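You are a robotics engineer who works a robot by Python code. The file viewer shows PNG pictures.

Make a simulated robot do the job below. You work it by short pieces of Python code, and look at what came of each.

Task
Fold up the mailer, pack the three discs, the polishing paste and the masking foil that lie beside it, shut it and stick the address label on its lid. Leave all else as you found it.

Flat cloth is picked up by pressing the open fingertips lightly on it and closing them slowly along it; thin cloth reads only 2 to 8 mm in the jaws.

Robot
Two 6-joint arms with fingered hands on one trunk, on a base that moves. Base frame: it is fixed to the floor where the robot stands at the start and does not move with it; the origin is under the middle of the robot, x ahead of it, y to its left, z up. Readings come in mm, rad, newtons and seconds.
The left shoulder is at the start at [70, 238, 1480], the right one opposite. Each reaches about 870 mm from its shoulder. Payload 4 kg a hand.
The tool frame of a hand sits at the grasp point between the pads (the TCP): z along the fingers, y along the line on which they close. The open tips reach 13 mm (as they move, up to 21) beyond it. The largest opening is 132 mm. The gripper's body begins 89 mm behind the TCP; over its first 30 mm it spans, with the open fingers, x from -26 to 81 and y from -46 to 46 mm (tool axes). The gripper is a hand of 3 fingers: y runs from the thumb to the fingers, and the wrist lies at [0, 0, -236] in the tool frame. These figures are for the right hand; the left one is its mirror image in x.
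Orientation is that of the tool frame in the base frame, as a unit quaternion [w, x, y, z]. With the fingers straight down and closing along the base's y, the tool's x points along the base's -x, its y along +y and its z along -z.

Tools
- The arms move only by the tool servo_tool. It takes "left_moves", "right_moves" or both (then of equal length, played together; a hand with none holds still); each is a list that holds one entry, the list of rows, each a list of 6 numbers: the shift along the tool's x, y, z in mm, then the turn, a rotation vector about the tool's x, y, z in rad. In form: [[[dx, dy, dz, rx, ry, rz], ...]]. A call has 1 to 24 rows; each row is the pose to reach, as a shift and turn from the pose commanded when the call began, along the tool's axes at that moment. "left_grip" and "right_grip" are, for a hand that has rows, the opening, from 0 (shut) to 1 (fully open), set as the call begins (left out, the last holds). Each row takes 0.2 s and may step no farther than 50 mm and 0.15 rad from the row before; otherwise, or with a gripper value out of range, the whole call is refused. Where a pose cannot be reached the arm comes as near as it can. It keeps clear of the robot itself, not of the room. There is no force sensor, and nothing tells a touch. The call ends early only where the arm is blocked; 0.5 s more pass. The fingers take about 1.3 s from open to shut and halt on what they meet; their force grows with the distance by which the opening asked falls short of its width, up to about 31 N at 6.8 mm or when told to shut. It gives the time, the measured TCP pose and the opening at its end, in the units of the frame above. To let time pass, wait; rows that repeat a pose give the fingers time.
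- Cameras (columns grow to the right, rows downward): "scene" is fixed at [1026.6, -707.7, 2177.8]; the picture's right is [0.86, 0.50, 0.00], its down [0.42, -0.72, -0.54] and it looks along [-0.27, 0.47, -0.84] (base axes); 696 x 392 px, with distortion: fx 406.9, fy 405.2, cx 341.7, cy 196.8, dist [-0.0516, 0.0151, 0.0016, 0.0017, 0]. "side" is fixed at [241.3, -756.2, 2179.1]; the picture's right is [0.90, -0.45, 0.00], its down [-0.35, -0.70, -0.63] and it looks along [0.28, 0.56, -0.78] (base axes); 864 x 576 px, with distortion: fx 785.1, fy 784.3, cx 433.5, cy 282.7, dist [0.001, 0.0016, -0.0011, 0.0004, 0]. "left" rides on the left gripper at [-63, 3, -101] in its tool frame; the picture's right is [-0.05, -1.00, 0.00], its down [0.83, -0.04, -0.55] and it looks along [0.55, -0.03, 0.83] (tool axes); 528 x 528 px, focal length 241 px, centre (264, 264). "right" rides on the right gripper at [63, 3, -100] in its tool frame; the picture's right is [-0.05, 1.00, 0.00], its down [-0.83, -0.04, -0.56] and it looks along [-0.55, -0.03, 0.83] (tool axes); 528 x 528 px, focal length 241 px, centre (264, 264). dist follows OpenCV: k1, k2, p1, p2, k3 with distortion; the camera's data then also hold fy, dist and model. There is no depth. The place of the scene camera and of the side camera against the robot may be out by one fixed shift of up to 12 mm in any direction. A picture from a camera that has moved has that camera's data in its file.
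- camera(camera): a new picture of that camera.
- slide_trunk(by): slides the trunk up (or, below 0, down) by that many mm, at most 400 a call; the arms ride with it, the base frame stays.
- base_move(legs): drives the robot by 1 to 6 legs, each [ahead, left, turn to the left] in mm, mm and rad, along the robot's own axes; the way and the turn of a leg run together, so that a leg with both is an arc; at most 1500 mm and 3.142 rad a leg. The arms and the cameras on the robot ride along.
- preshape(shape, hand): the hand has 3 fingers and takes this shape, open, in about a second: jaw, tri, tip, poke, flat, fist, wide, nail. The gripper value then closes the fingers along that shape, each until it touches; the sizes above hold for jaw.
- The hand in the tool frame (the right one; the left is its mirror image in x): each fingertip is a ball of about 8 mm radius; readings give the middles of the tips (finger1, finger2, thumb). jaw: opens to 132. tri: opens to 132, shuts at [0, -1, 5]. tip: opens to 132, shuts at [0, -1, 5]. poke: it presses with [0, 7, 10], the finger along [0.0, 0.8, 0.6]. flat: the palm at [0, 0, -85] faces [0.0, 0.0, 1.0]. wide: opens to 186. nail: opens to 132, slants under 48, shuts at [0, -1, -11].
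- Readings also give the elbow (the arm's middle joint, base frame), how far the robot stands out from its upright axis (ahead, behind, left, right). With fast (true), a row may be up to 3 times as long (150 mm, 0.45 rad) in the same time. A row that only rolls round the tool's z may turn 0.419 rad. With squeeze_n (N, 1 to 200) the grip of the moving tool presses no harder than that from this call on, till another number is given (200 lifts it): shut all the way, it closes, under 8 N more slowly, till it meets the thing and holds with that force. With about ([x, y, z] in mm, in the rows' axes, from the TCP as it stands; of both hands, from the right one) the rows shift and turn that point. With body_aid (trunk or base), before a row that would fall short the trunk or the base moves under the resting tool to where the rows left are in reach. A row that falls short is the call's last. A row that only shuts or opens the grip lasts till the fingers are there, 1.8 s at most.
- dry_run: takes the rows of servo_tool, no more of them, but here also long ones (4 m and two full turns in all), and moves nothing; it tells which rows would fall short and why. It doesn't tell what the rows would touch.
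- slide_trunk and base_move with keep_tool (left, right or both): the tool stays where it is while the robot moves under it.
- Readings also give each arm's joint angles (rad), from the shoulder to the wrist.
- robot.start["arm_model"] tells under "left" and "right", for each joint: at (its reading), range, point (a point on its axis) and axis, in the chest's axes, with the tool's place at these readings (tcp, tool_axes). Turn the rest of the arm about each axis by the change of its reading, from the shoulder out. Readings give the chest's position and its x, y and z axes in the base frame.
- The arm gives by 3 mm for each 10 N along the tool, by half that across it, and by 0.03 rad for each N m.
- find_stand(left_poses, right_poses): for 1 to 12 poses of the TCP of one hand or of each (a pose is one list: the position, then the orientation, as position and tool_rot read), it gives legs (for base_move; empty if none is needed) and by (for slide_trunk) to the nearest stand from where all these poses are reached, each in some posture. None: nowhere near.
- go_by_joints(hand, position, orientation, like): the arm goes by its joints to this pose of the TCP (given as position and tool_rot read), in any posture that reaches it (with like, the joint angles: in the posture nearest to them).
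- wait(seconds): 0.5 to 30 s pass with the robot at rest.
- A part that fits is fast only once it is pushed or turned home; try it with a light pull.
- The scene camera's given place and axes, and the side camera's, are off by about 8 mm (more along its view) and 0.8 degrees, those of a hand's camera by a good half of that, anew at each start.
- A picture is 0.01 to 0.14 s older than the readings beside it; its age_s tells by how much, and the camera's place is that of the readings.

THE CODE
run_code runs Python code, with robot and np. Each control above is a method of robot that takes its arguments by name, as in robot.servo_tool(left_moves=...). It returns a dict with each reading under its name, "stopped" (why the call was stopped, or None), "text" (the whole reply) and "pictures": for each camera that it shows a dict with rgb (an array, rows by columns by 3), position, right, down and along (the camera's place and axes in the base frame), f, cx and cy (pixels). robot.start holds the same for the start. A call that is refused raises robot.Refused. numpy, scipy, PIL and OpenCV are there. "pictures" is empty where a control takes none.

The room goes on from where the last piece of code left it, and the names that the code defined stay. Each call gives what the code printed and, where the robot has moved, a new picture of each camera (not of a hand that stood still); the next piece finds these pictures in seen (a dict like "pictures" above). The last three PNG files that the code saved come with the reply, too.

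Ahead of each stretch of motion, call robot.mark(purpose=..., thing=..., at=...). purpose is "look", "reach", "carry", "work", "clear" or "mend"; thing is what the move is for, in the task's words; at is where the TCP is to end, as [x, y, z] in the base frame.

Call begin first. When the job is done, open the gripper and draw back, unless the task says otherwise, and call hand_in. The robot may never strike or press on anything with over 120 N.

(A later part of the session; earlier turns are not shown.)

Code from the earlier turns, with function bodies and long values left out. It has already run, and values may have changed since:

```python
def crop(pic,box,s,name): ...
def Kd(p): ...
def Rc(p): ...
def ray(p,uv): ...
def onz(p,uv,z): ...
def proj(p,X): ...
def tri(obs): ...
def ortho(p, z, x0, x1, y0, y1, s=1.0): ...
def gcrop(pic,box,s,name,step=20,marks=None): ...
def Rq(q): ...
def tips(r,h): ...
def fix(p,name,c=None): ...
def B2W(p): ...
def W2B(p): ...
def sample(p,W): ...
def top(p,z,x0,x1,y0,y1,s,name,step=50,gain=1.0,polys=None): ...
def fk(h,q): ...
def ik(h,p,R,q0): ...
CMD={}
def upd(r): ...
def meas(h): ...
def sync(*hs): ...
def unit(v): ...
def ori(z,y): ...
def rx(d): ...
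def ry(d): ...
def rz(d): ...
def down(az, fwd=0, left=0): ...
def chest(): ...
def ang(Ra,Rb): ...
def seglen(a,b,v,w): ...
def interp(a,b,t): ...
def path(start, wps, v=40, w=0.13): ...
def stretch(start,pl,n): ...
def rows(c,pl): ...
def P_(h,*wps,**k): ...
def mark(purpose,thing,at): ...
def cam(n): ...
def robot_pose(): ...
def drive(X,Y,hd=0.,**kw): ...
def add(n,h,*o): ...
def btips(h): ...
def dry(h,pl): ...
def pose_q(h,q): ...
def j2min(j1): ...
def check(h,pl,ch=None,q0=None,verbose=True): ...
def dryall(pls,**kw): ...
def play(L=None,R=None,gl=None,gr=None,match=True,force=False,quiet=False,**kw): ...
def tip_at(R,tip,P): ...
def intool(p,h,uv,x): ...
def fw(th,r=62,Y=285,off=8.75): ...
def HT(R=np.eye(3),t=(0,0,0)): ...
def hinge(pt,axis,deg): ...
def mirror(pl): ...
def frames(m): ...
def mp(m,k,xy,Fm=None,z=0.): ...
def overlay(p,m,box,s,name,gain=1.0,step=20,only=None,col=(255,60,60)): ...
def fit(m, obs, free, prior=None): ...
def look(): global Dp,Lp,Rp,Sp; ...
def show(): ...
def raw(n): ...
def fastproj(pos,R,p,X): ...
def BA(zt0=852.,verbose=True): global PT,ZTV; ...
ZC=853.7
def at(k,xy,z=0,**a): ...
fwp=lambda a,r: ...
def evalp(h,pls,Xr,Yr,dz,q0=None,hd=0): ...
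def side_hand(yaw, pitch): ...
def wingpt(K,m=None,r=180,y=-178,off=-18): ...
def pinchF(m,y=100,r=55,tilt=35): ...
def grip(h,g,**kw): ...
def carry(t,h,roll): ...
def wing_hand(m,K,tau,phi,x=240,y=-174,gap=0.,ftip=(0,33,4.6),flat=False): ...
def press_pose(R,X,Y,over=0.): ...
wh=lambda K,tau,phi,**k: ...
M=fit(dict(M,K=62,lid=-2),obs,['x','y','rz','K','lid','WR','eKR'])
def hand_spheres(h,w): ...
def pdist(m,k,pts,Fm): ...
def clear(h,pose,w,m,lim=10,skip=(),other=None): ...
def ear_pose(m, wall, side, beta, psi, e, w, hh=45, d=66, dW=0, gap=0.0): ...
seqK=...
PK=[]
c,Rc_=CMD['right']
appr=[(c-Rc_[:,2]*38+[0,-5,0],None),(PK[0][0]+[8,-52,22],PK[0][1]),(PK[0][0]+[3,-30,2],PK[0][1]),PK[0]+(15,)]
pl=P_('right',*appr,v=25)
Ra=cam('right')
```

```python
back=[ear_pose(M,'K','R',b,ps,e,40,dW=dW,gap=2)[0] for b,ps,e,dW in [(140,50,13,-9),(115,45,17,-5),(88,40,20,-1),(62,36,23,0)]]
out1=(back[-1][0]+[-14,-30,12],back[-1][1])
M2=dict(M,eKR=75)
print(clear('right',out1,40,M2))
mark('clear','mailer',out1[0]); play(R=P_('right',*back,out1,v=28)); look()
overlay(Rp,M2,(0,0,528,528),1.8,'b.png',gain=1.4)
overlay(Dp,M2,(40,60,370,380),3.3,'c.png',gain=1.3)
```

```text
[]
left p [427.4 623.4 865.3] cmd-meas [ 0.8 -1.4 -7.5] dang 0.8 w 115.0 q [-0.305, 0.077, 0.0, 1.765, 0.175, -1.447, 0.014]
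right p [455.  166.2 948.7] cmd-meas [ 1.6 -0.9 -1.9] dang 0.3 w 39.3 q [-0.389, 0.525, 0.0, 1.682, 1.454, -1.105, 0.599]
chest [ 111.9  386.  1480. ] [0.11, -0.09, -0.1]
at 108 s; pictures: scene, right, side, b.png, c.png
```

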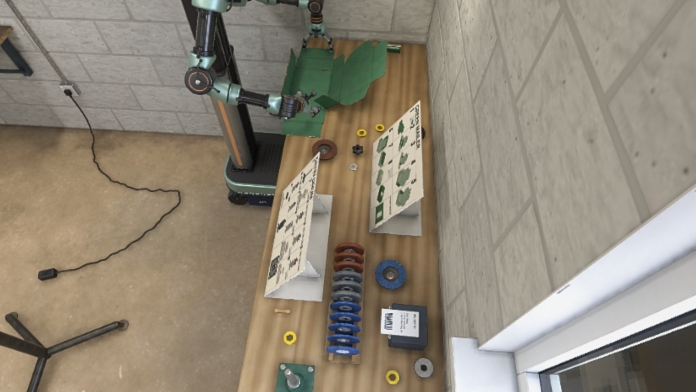

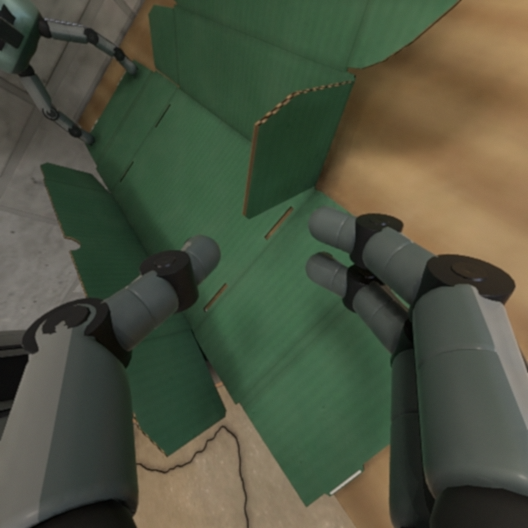

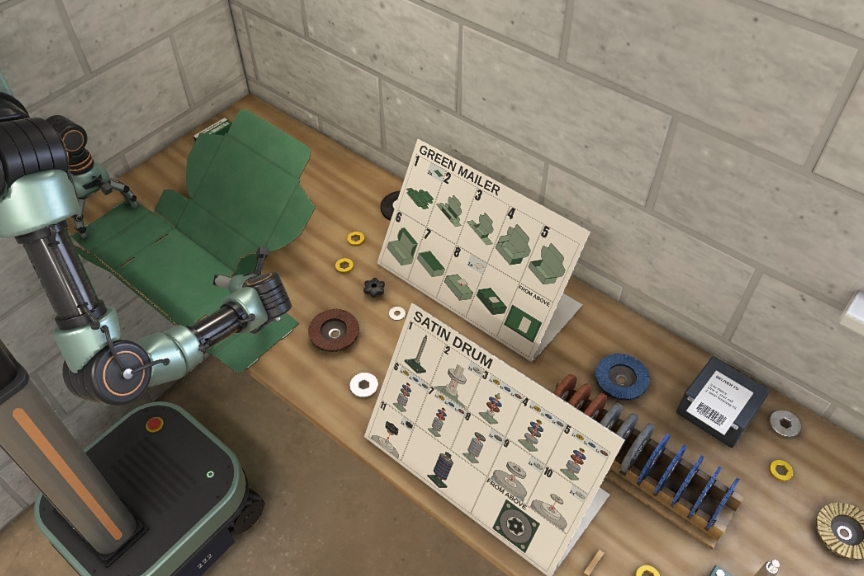

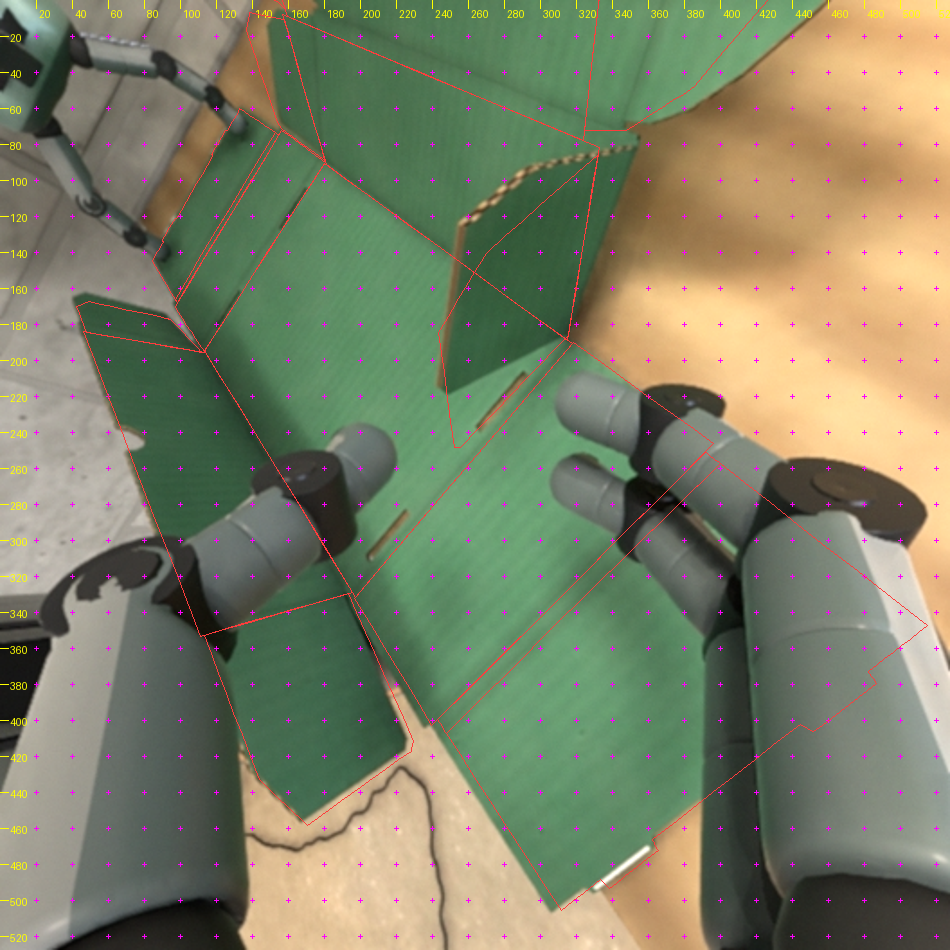

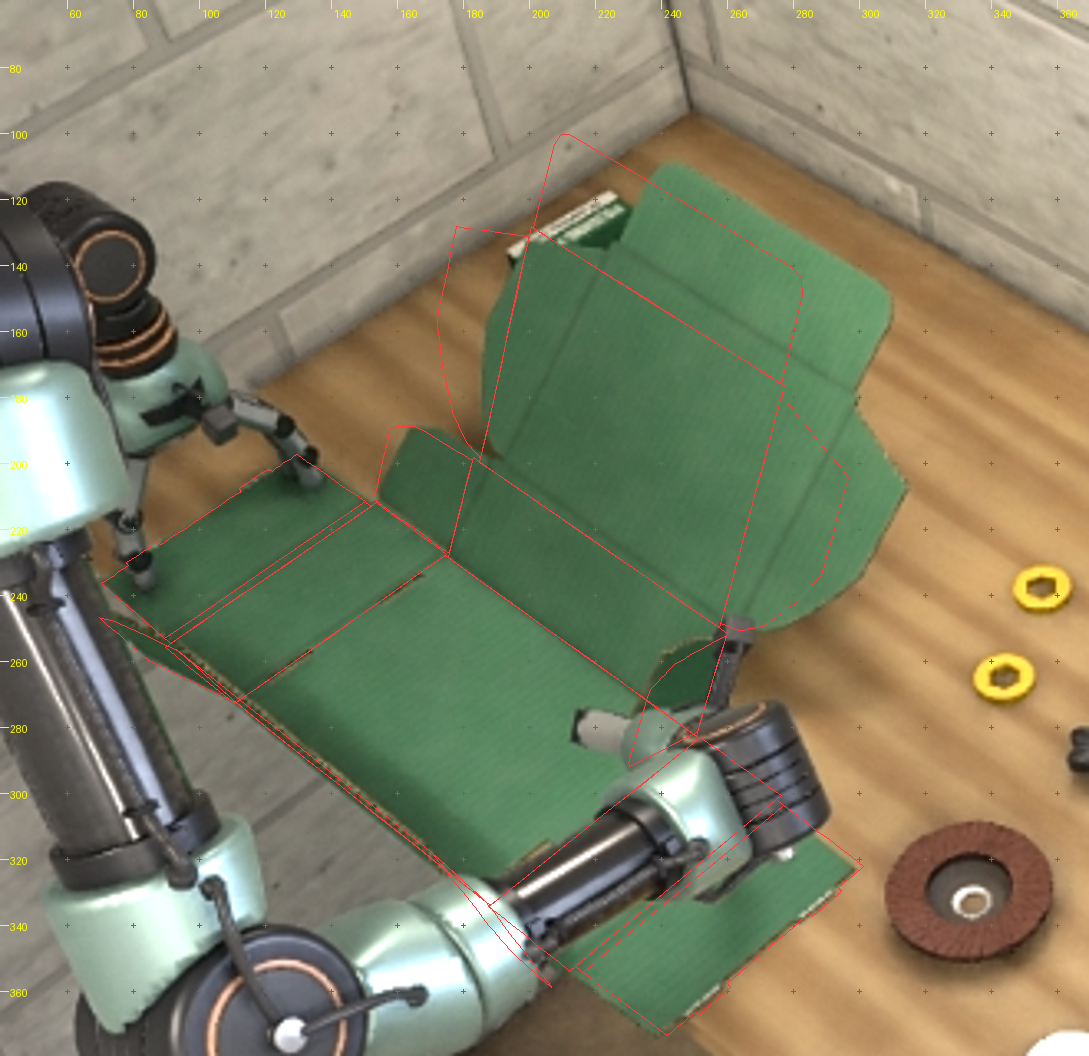

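```python
obs=[(Rp,'eKR',(149,-214),(256,124)),(Rp,'eKR',(95,-214),(246,215)),(Rp,'eKR',(165,-129.3),(355,80)),(Dp,'tuck',(411,-113),(309,150)),(Dp,'WL',(312,191),(199,132)),(Dp,'WR',(312,-191),(314.5,207))]
M=fit(dict(M,K=42,eKR=75),obs,['K','lid','eKR'])
seqF=[(-11,-5,0,5),(15,2,5,0),(40,9,6,0),(65,16,3,0),(90,23,0,0),(115,30,-4,0),(138,37,-8,0),(160,44,-10,0)]
PF=[]
for b,ps,dW,gp in seqF:
    po,mm=ear_pose(M,'F','R',b,ps,43,40,hh=43,d=68,dW=dW,gap=gp); PF.append(po); print(b,po[0],clear('right',po,40,mm))
sync('right')
appr=[([385,118,945],interp(CMD['right'],PF[0],0.6)[1]),(PF[0][0]+[0,-42,22],PF[0][1]),PF[0]+(18,)]
pl=P_('right',*appr,v=28); print([clear('right',po,40,M,lim=5) for po in pl])
check('right',pl+PF[1:])
```

```text
{'K': 41.0, 'lid': 2.0, 'eKR': 81.6} res [ 0.7 -0.2 -2.   0.4 -1.   0.7  0.7 -2.1 -0.7 -0.7  0.9 -1.8]
-11 [320.7 154.4 897.4] ['eFR:ttip 6']
15 [360.2 153.3 904.6] ['eFR:ttip 1']
40 [389.  166.5 908.5] ['eFR:ttip 1']
65 [406.6 190.6 915.8] ['eFR:ttip 1']
90 [412.8 221.8 922.1] ['eFR:ttip 1', 'eKR:fmid 5']
115 [404.7 254.7 926.4] ['eFR:ttip 1']
138 [386.1 282.  925.6] ['eFR:ttip 1']
160 [363.4 301.5 918. ] ['eFR:ttip 1']
[[], [], [], [], [], [], [], [], ['eFR:ttip 3'], ['eFR:ttip 1'], []]
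right n 18 ikerr 0.0 margin 0.30 self 0.04 |j6|>0.87 jump 0.23 armYmax 256 armZmin 994 q [-0.37, -0.11, 0.0, 1.85, 0.45, -1.69, -0.92]
at 108 s; pictures: none, as the robot has not moved
```

```python
W_=32
PF=[ear_pose(M,'F','R',b,ps,43,W_,hh=43,d=68,dW=dW,gap=gp)[0] for b,ps,dW,gp in seqF]
appr=[([385,115,945],interp(CMD['right'],PF[0],0.6)[1]),(PF[0][0]+[-5,-44,20],PF[0][1]),PF[0]+(18,)]
pl=P_('right',*appr,v=28); print([clear('right',po,W_,M,lim=4) for po in pl])
mark('reach','mailer',PF[0][0]); play(R=pl,gr=W_/132,quiet=True)
mark('work','mailer',PF[-1][0]); play(R=P_('right',*PF[1:],v=20)); Ra=cam('right')
overlay(Ra,dict(M,eFR=150,F=65),(0,0,528,528),1.5,'a.png',gain=1.4)
back=[ear_pose(M,'F','R',b,ps,43,W_,hh=43,d=68,dW=dW,gap=2)[0] for b,ps,dW in [(138,37,-8),(113,30,-6),(88,23,-4),(62,16,-2)]]
out1=(back[-1][0]+[0,-30,22],back[-1][1])
mark('clear','mailer',out1[0]); play(R=P_('right',*back,out1,v=28)); look()
M2=dict(M,eFR=78,F=65)
overlay(Rp,M2,(0,0,528,528),1.8,'b.png',gain=1.4)
overlay(Dp,M2,(40,90,370,380),3.3,'c.png',gain=1.3)
```

```text
[[], [], [], [], [], [], [], [], [], ['eFR:ttip 3'], []]
left p [427.3 623.5 865.6] cmd-meas [ 0.9 -1.4 -7.8] dang 0.8 w 115.4 q [-0.307, 0.075, 0.0, 1.766, 0.175, -1.447, 0.016]
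right p [360.8 297.6 914.5] cmd-meas [0.  1.2 2.3] dang 0.3 w 31.2 q [-0.384, -0.094, 0.0, 1.855, 0.463, -1.674, -0.927]
chest [ 111.9  387.3 1479.1] [0.06, -0.1, -0.1]
left p [427.7 623.5 865.5] cmd-meas [ 0.6 -1.4 -7.7] dang 0.7 w 114.9 q [-0.305, 0.077, 0.0, 1.765, 0.173, -1.449, 0.016]
right p [394.5 154.1 941. ] cmd-meas [-0.2  0.7  0.9] dang 0.5 w 31.9 q [-0.429, 0.574, 0.0, 1.737, 1.36, -1.293, -0.552]
chest [ 112.1  386.7 1479. ] [0.12, -0.09, -0.1]
at 116 s; pictures: scene, right, side, a.png, b.png, c.png
```

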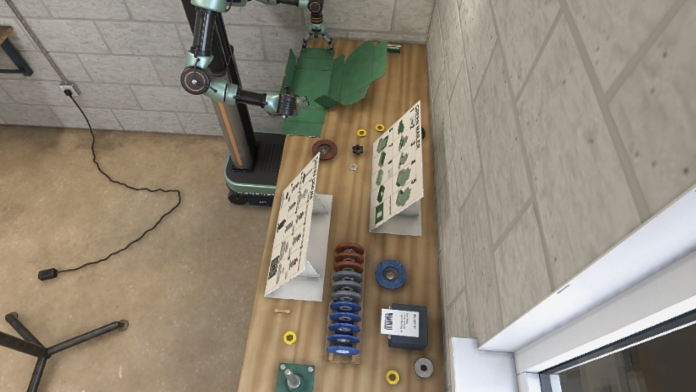

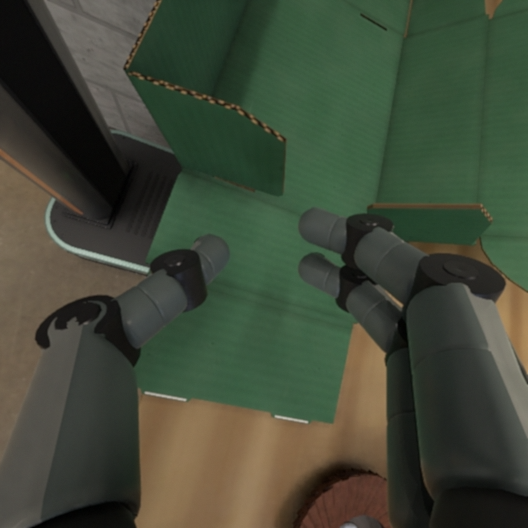

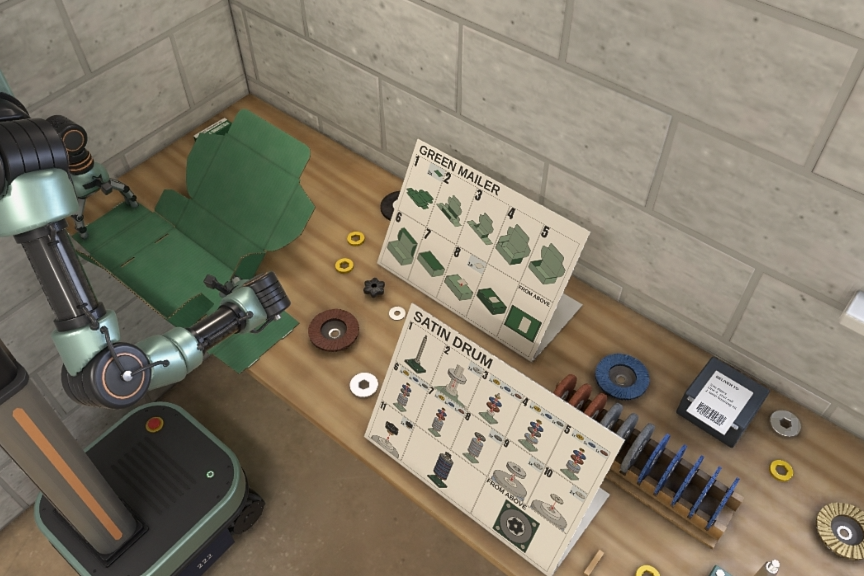

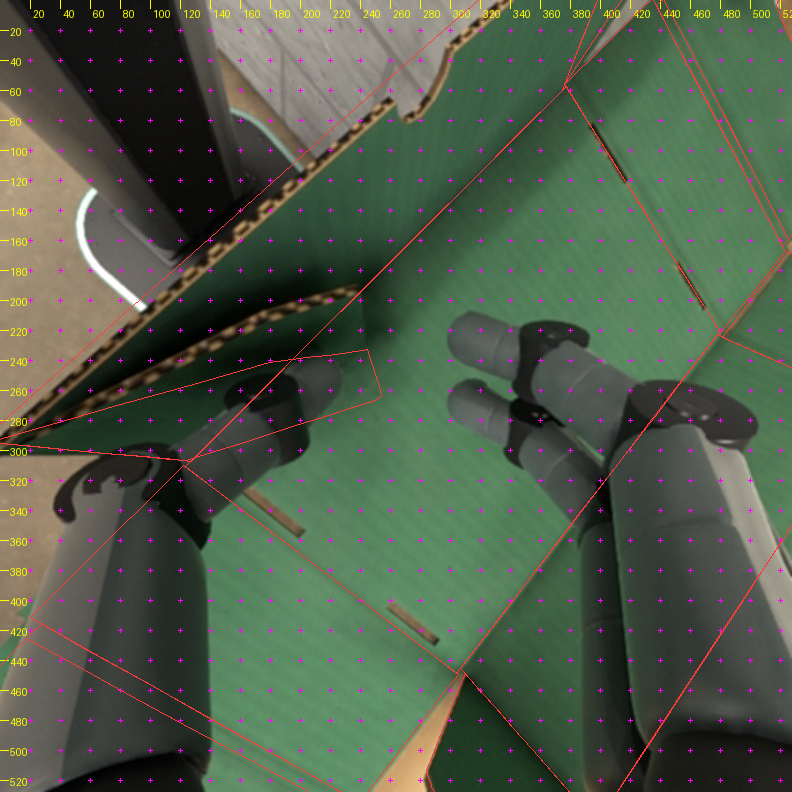

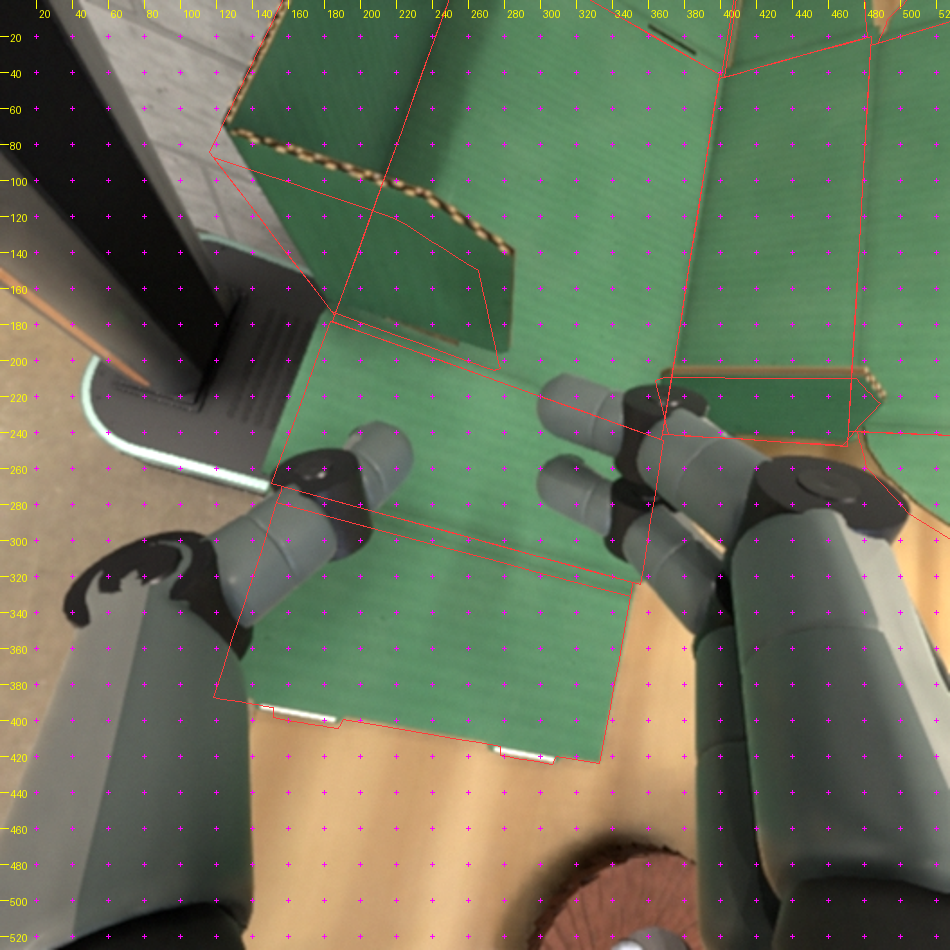

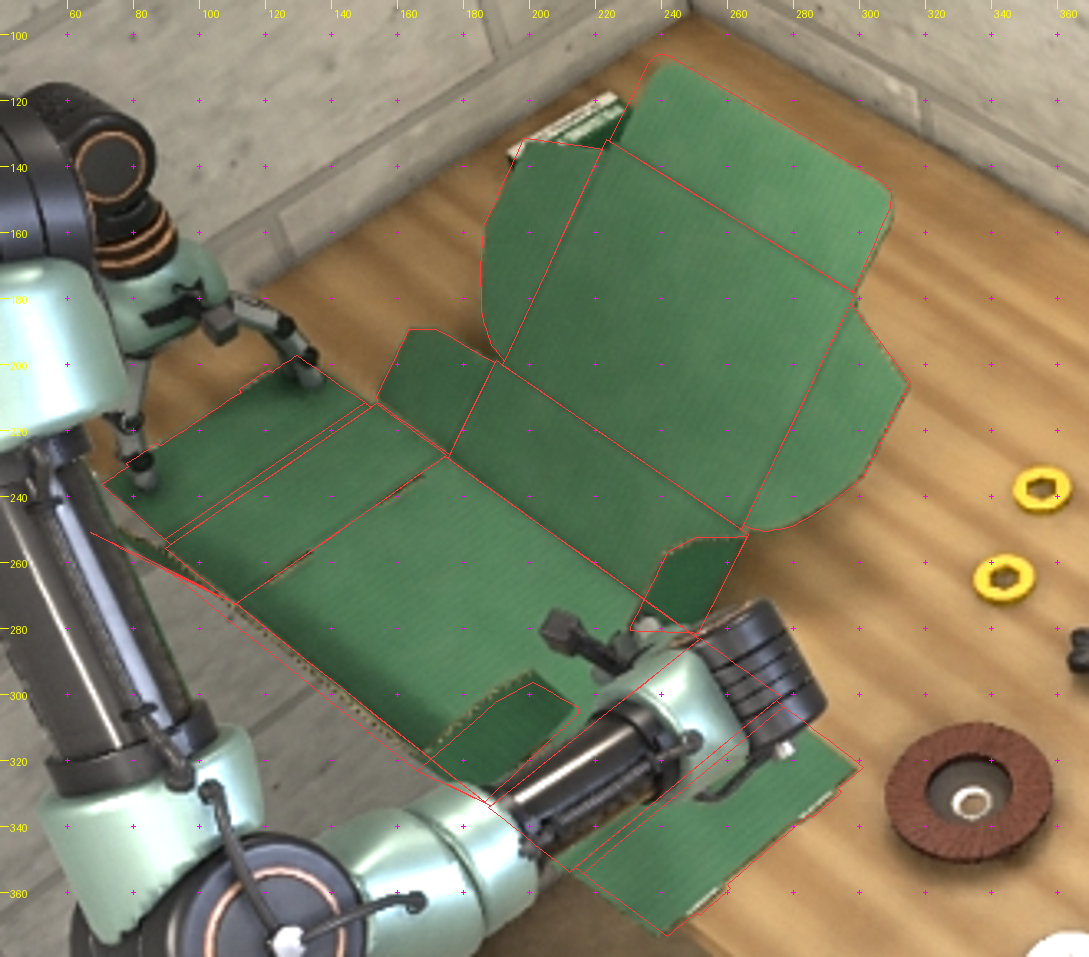

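```python
obs=[(Rp,'eFR',(-149,-214),(285,139)),(Rp,'eFR',(-95,-214),(282,194)),(Rp,'F',(-165.5,-129.3),(125,68)),(Rp,'IR',(83,-293.5),(333,423)),(Rp,'base',(-88.5,-130.5),(181,170)),(Dp,'IR',(-83,-293.5),(238.5,373)),(Dp,'IR',(83,-293.5),(299,322.3)),(Dp,'IL',(83,293.5),(128,196.5))]
M=fit(dict(M,F=68,eFR=83),obs,['x','y','rz','F','eFR'])
def hold_pose(m,w,back,lat,X,Y,over=0.):
    R=down(m['rz'],fwd=-back,left=-lat); b=w/2+8
    T_=np.array([[12,b,4.6],[-12,b,4.6]])@R.T; k=np.argmin(T_[:,2]); pf=mp(m,'base',(X,Y))
    return np.array([pf[0],pf[1],ZC+7.7-over])-T_[k],R
for w,back in ((70,20),(70,28),(90,22),(90,28),(55,30)):
    for X in (-45,-35,-25,-15,-5):
        po=hold_pose(M,w,back,38,X,85)
        print(w,back,X,clear('left',po,w,dict(M,F=86,K=86,eKR=90),lim=8),evalp('left',[po],110,388,0)[0][:9])
```

```text
{'x': 419.0, 'y': 357.0, 'rz': -0.3, 'F': 71.3, 'eFR': 85.2} res [-2.3  0.1 -0.7 -1.7  1.6  8.4 -3.7 -4.5  1.9  0.4  0.6  0.5 -0.3  0.   0.2  0.4]
70 20 -45 ['base:ftip -1', 'F:tprox 3', 'eFL:tprox 4', 'bench:ftip 1'] e0 s0.02 
70 20 -35 ['base:ftip -1', 'F:tprox -6', 'eFL:tprox -5', 'bench:ftip 1'] e0 s0.02 
70 20 -25 ['base:ftip -1', 'F:tprox -11', 'eFL:tprox -9', 'bench:ftip 1'] e0 s0.02 
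70 20 -15 ['base:ftip -1', 'F:tmid -12', 'eFL:tprox -2', 'bench:ftip 1'] e0 s0.03 
70 20 -5 ['base:ftip -1', 'F:ttip -4', 'eFL:tprox 8', 'bench:ftip 1'] e0 s0.03 
70 28 -45 ['base:ftip -1', 'F:tprox -3', 'eFL:tprox -2', 'bench:ftip 1'] e0 s0.02 
70 28 -35 ['base:ftip -1', 'F:tmid -8', 'eFL:tmid -5', 'WL:wr 6', 'bench:ftip 1'] e0 s0.02 
70 28 -25 ['base:ftip -1', 'F:tmid -12', 'eFL:tmid -1', 'WL:wr -2', 'bench:ftip 1'] e0 s0.02 
70 28 -15 ['base:ftip -1', 'F:ttip -8', 'eFL:tmid 4', 'WL:wr -11', 'bench:ftip 1'] e0 s0.02 
70 28 -5 ['base:ftip -1', 'F:ttip 2', 'WL:wr -19', 'bench:ftip 1'] e0 s0.03 
90 22 -45 ['base:ftip -1', 'bench:ftip 1'] e0 s0.02 
90 22 -35 ['base:ftip -1', 'F:tprox 5', 'eFL:tprox 5', 'bench:ftip 1'] e0 s0.02 
90 22 -25 ['base:ftip -1', 'F:tprox -3', 'eFL:tprox -2', 'bench:ftip 1'] e0 s0.03 
90 22 -15 ['base:ftip -1', 'F:tmid -8', 'eFL:tmid -5', 'bench:ftip 1'] e0 s0.03 
90 22 -5 ['base:ftip -1', 'F:tmid -11', 'eFL:tmid -2', 'bench:ftip 1'] e0 s0.03 
90 28 -45 ['base:ftip -1', 'bench:ftip 1'] e0 s0.02 
90 28 -35 ['base:ftip -1', 'F:tprox 4', 'eFL:tprox 4', 'bench:ftip 1'] e0 s0.02 
90 28 -25 ['base:ftip -1', 'F:tmid -2', 'eFL:tmid -1', 'WL:wr 7', 'bench:ftip 1'] e0 s0.03 
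90 28 -15 ['base:ftip -1', 'F:tmid -8', 'eFL:tmid -5', 'WL:wr -2', 'bench:ftip 1'] e0 s0.03 
90 28 -5 ['base:ftip -1', 'F:tdist -8', 'eFL:tmid -2', 'WL:wr -10', 'bench:ftip 1'] e0 s0.03 
55 30 -45 ['base:ftip -1', 'F:tmid -10', 'eFL:tmid -5', 'WL:wr 0', 'bench:ftip 1'] e0 s0.01 
55 30 -35 ['base:ftip -1', 'F:tmid -10', 'eFL:tmid 2', 'WL:wr -9', 'bench:ftip 1'] e0 s0.02 
55 30 -25 ['base:ftip -1', 'F:ttip -4', 'WL:wr -17', 'bench:ftip 1'] e0 s0.02 
55 30 -15 ['base:ftip -1', 'F:ttip 6', 'WL:wr -25', 'bench:ftip 1'] e0 s0.02 
55 30 -5 ['base:ftip -1', 'WL:wr -31', 'bench:ftip 1'] e0 s0.02
at 116 s; pictures: none, as the robot has not moved
```

```python
M.update(x=421,y=354.5,rz=-0.2,F=70)
WL_=105
for X in (-24,-20,-16,-12,-8):
    po=hold_pose(M,WL_,22,38,X,85); print(X,po[0],clear('left',po,WL_,dict(M,F=86,K=86,eKR=90),lim=12),evalp('left',[po],110,388,0)[0])
HP=hold_pose(M,WL_,22,38,-17,85)
CMD['left']=(meas('left')[0]+[0,-1,-8],CMD['left'][1]); c=CMD['left'][0]
wps=[(c+[0,-3,45],None,15),(c+[-20,-60,125],interp(CMD['left'],HP,0.5)[1],28),(HP[0]+[-24,32,105],HP[1],28),(HP[0]+[-24,5,25],HP[1],22),(HP[0]+[0,0,10],HP[1],10),(HP[0]+[0,0,-9],HP[1],6)]
plL=P_('left',*wps)
for po in plL: print(po[0],clear('left',po,WL_+5,M,lim=8))
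check('left',plL)
```

```text
-24 [342.9 446.9 889.9] ['base:ftip -1', 'F:tprox 6', 'eFL:tprox 6', 'bench:ftip 1'] e0 s0.02 q[-0.25, -0.13, 1.59, 0.49, -1.77, -0.15] elb[131, 585, 1164]
-20 [346.9 446.9 889.9] ['base:ftip -1', 'F:tprox 3', 'eFL:tprox 3', 'bench:ftip 1'] e0 s0.02 q[-0.24, -0.13, 1.58, 0.49, -1.77, -0.15] elb[135, 585, 1163]
-16 [350.9 446.9 889.9] ['base:ftip -1', 'F:tprox 1', 'eFL:tprox 2', 'bench:ftip 1'] e0 s0.02 q[-0.23, -0.13, 1.57, 0.49, -1.77, -0.14] elb[139, 586, 1163]
-12 [354.9 446.8 889.9] ['base:ftip -1', 'F:tmid -0', 'eFL:tprox 1', 'bench:ftip 1'] e0 s0.02 q[-0.21, -0.13, 1.55, 0.5, -1.77, -0.14] elb[143, 586, 1162]
-8 [358.9 446.8 889.9] ['base:ftip -1', 'F:tmid -3', 'eFL:tmid -2', 'bench:ftip 1'] e0 s0.02 q[-0.2, -0.13, 1.54, 0.5, -1.77, -0.14] elb[147, 587, 1162]
[427.7 621.7 868.8] ['IL:ftip -2', 'bench:ftip 3']
[427.7 621.  880. ] []
[427.7 620.2 891.3] []
[427.7 619.5 902.5] []
[422.7 605.2 922.5] []
[417.7 591.  942.5] []
[412.7 576.7 962.5] []
[407.7 562.5 982.5] []
[391.3 545.7 985. ] []
[374.9 529.  987.5] []
[358.6 512.3 989.9] []
[342.2 495.6 992.4] []
[325.9 478.9 994.9] []
[325.9 472.1 974.9] []
[325.9 465.4 954.9] []
[325.9 458.6 934.9] []
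[325.9 451.9 914.9] []
[333.9 450.2 909.9] []
[341.9 448.5 904.9] ['F:tmid 6']
[349.9 446.9 899.9] ['F:tmid -3', 'eFL:tmid 3']
[349.9 446.9 895.1] ['base:ftip 4', 'F:tmid -7', 'eFL:tmid 0', 'bench:ftip 6']
[349.9 446.9 890.4] ['base:ftip -1', 'F:tmid -7', 'eFL:tmid -2', 'bench:ftip 1']
[349.9 446.9 885.6] ['base:ftip -6', 'F:tmid -10', 'eFL:tmid -5', 'bench:ftip -4']
[349.9 446.9 880.9] ['base:ftip -8', 'F:tmid -10', 'eFL:tmid -5', 'bench:ftip -8']
left n 24 ikerr 4.9 margin 0.00 self 0.02 |j6|>1.47 jump 0.10 armYmax 732 armZmin 999 q [-0.21, -0.12, 0.0, 1.52, 0.5, -1.74, -0.16]
at 116 s; pictures: none, as the robot has not moved
```

```python
HP=hold_pose(M,WL_,22,38,-15,85)
wps=[(c+[-3,-3,26],None,13),([375,580,905],down(0,fwd=-6,left=-14),25),([335,520,915],down(0,fwd=-15,left=-28),25),(HP[0]+[-22,10,22],HP[1],22),(HP[0]+[0,0,9],HP[1],10),(HP[0]+[0,0,-9],HP[1],6)]
plL=P_('left',*wps)
print([(i,c_) for i,po in enumerate(plL) if (c_:=clear('left',po,WL_+5,M,lim=6))])
check('left',plL)
mark('reach','mailer',HP[0]); play(L=plL,gl=WL_/132); print(btips('left')); look()
overlay(Rp,dict(M,F=86),(0,0,528,528),1.6,'a.png',gain=1.4)
overlay(Lp,dict(M,F=86),(0,0,528,528),1.6,'b.png',gain=1.4)
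overlay(Dp,dict(M,F=86),(40,90,370,380),3.3,'c.png',gain=1.3)
```

```text
[(0, ['IL:ftip -5', 'bench:ftip 0']), (1, ['IL:ftip 4']), (6, ['eFL:ttip -4']), (7, ['eFL:ttip 4']), (13, ['F:tmid 2', 'eFL:tmid 6']), (14, ['F:tmid -5', 'eFL:tmid 2']), (15, ['base:ftip 2', 'F:tmid -10', 'eFL:tmid -1', 'bench:ftip 4']), (16, ['base:ftip -4', 'F:tmid -8', 'eFL:tmid -4', 'bench:ftip -2']), (17, ['base:ftip -8', 'F:tmid -10', 'eFL:tmid -5', 'bench:ftip -8'])]
left n 18 ikerr 0.0 margin 0.18 self 0.02 |j6|>1.46 jump 0.07 armYmax 720 armZmin 999 q [-0.21, -0.12, 0.0, 1.52, 0.5, -1.74, -0.16]
left p [355.5 444.7 887.6] cmd-meas [-3.6  2.1 -6.7] dang 2.9 w 101.3 q [-0.244, -0.12, 0.0, 1.58, 0.515, -1.733, -0.182]
right p [395.8 154.9 938.8] cmd-meas [-1.5 -0.1  3.1] dang 0.5 w 32.5 q [-0.429, 0.574, 0.0, 1.733, 1.36, -1.293, -0.557]
chest [ 113.3  387.6 1479.6] [0.07, -0.03, -0.1]
[[411.3 418.1 876.7]
 [407.3 437.5 862.5]
 [295.8 457.6 899.8]]
at 121 s; pictures: scene, left, side, a.png, b.png, c.png
```

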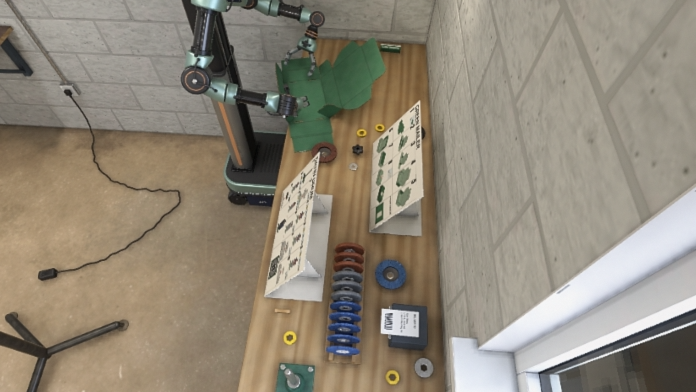

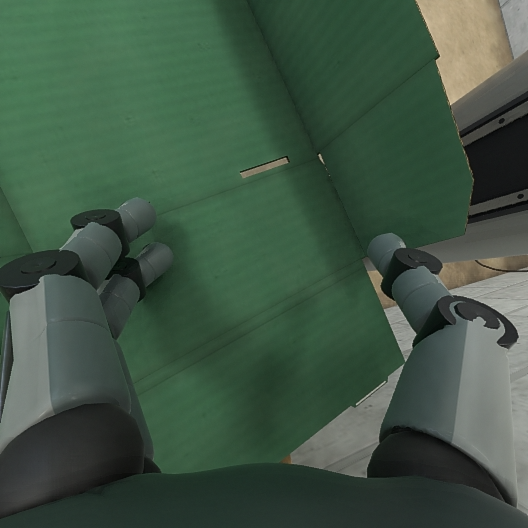

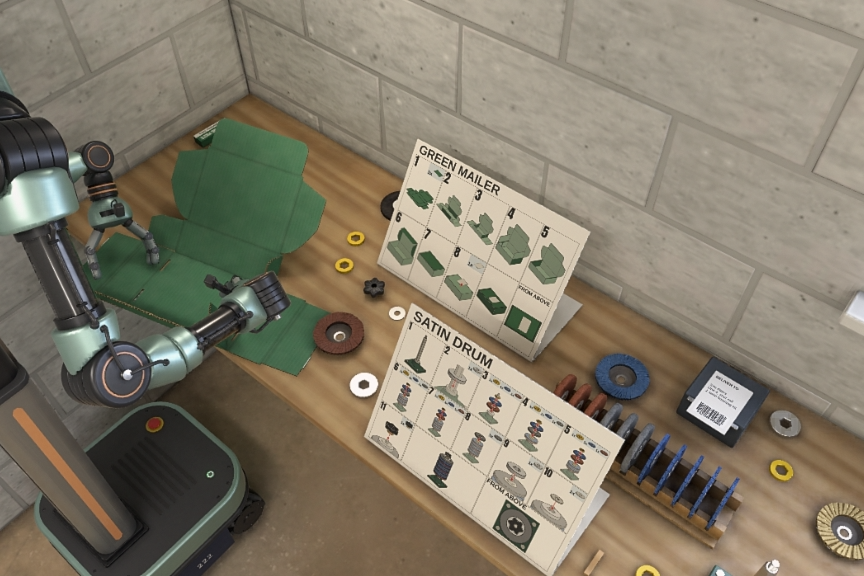

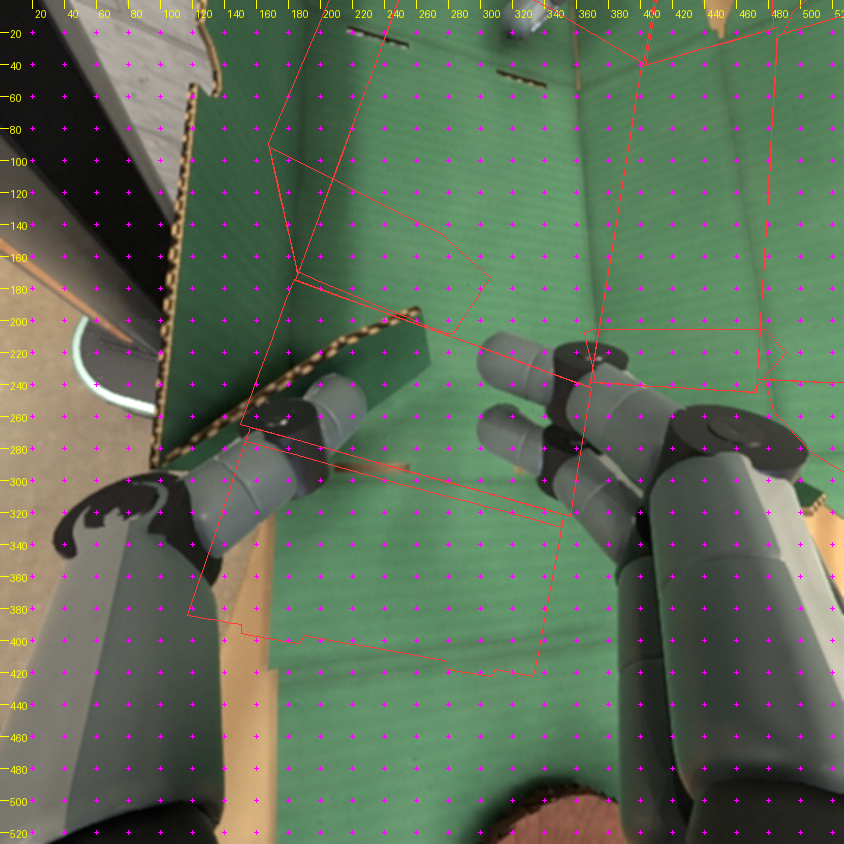

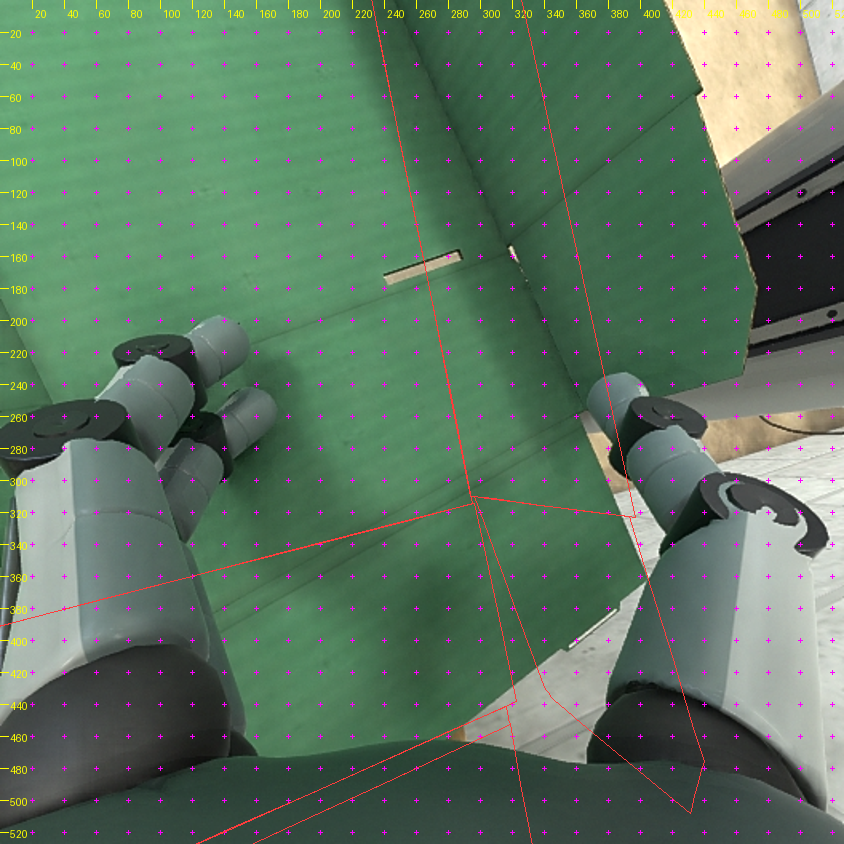

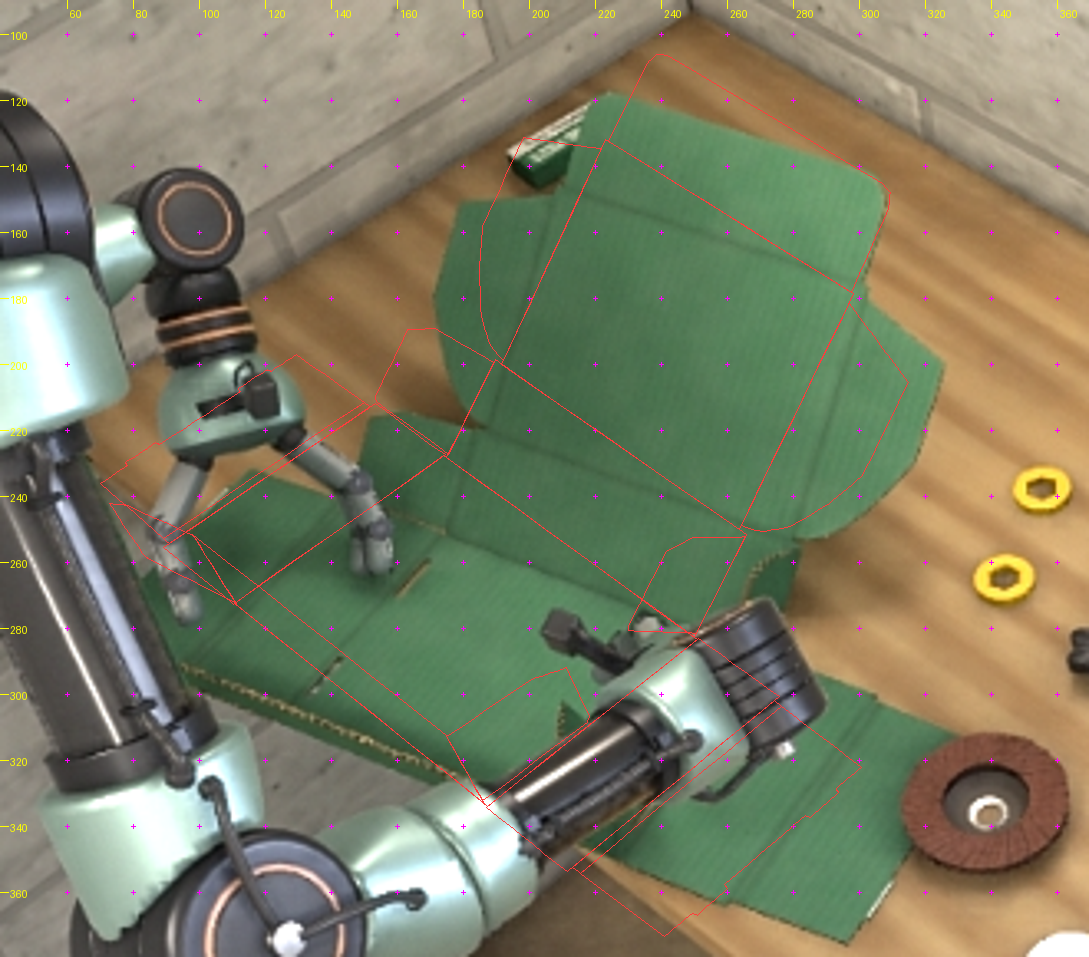

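```python
look()
import inspect
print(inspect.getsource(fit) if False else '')
print(M)
from PIL import Image
Image.fromarray(Dp['rgb']).resize((1728,1152),Image.LANCZOS).save('d.png')
Image.fromarray(Lp['rgb']).resize((1056,1056),Image.LANCZOS).save('l.png')
Image.fromarray(Rp['rgb']).resize((1056,1056),Image.LANCZOS).save('r.png')
show()
```

```text
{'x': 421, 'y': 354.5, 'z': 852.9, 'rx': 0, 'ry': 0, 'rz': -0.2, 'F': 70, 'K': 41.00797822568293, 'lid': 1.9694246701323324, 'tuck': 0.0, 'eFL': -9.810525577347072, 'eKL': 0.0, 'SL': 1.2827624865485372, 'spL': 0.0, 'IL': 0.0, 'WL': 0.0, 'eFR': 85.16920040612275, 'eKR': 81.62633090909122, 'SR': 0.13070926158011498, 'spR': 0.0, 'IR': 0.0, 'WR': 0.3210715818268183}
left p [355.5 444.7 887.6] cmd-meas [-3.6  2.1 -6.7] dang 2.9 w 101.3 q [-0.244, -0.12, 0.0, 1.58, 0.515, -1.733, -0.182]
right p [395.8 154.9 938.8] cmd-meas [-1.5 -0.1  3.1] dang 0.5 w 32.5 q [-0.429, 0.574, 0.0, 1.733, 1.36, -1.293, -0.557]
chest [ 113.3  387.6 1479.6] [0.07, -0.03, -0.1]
at 121 s; pictures: d.png, l.png, r.png
```

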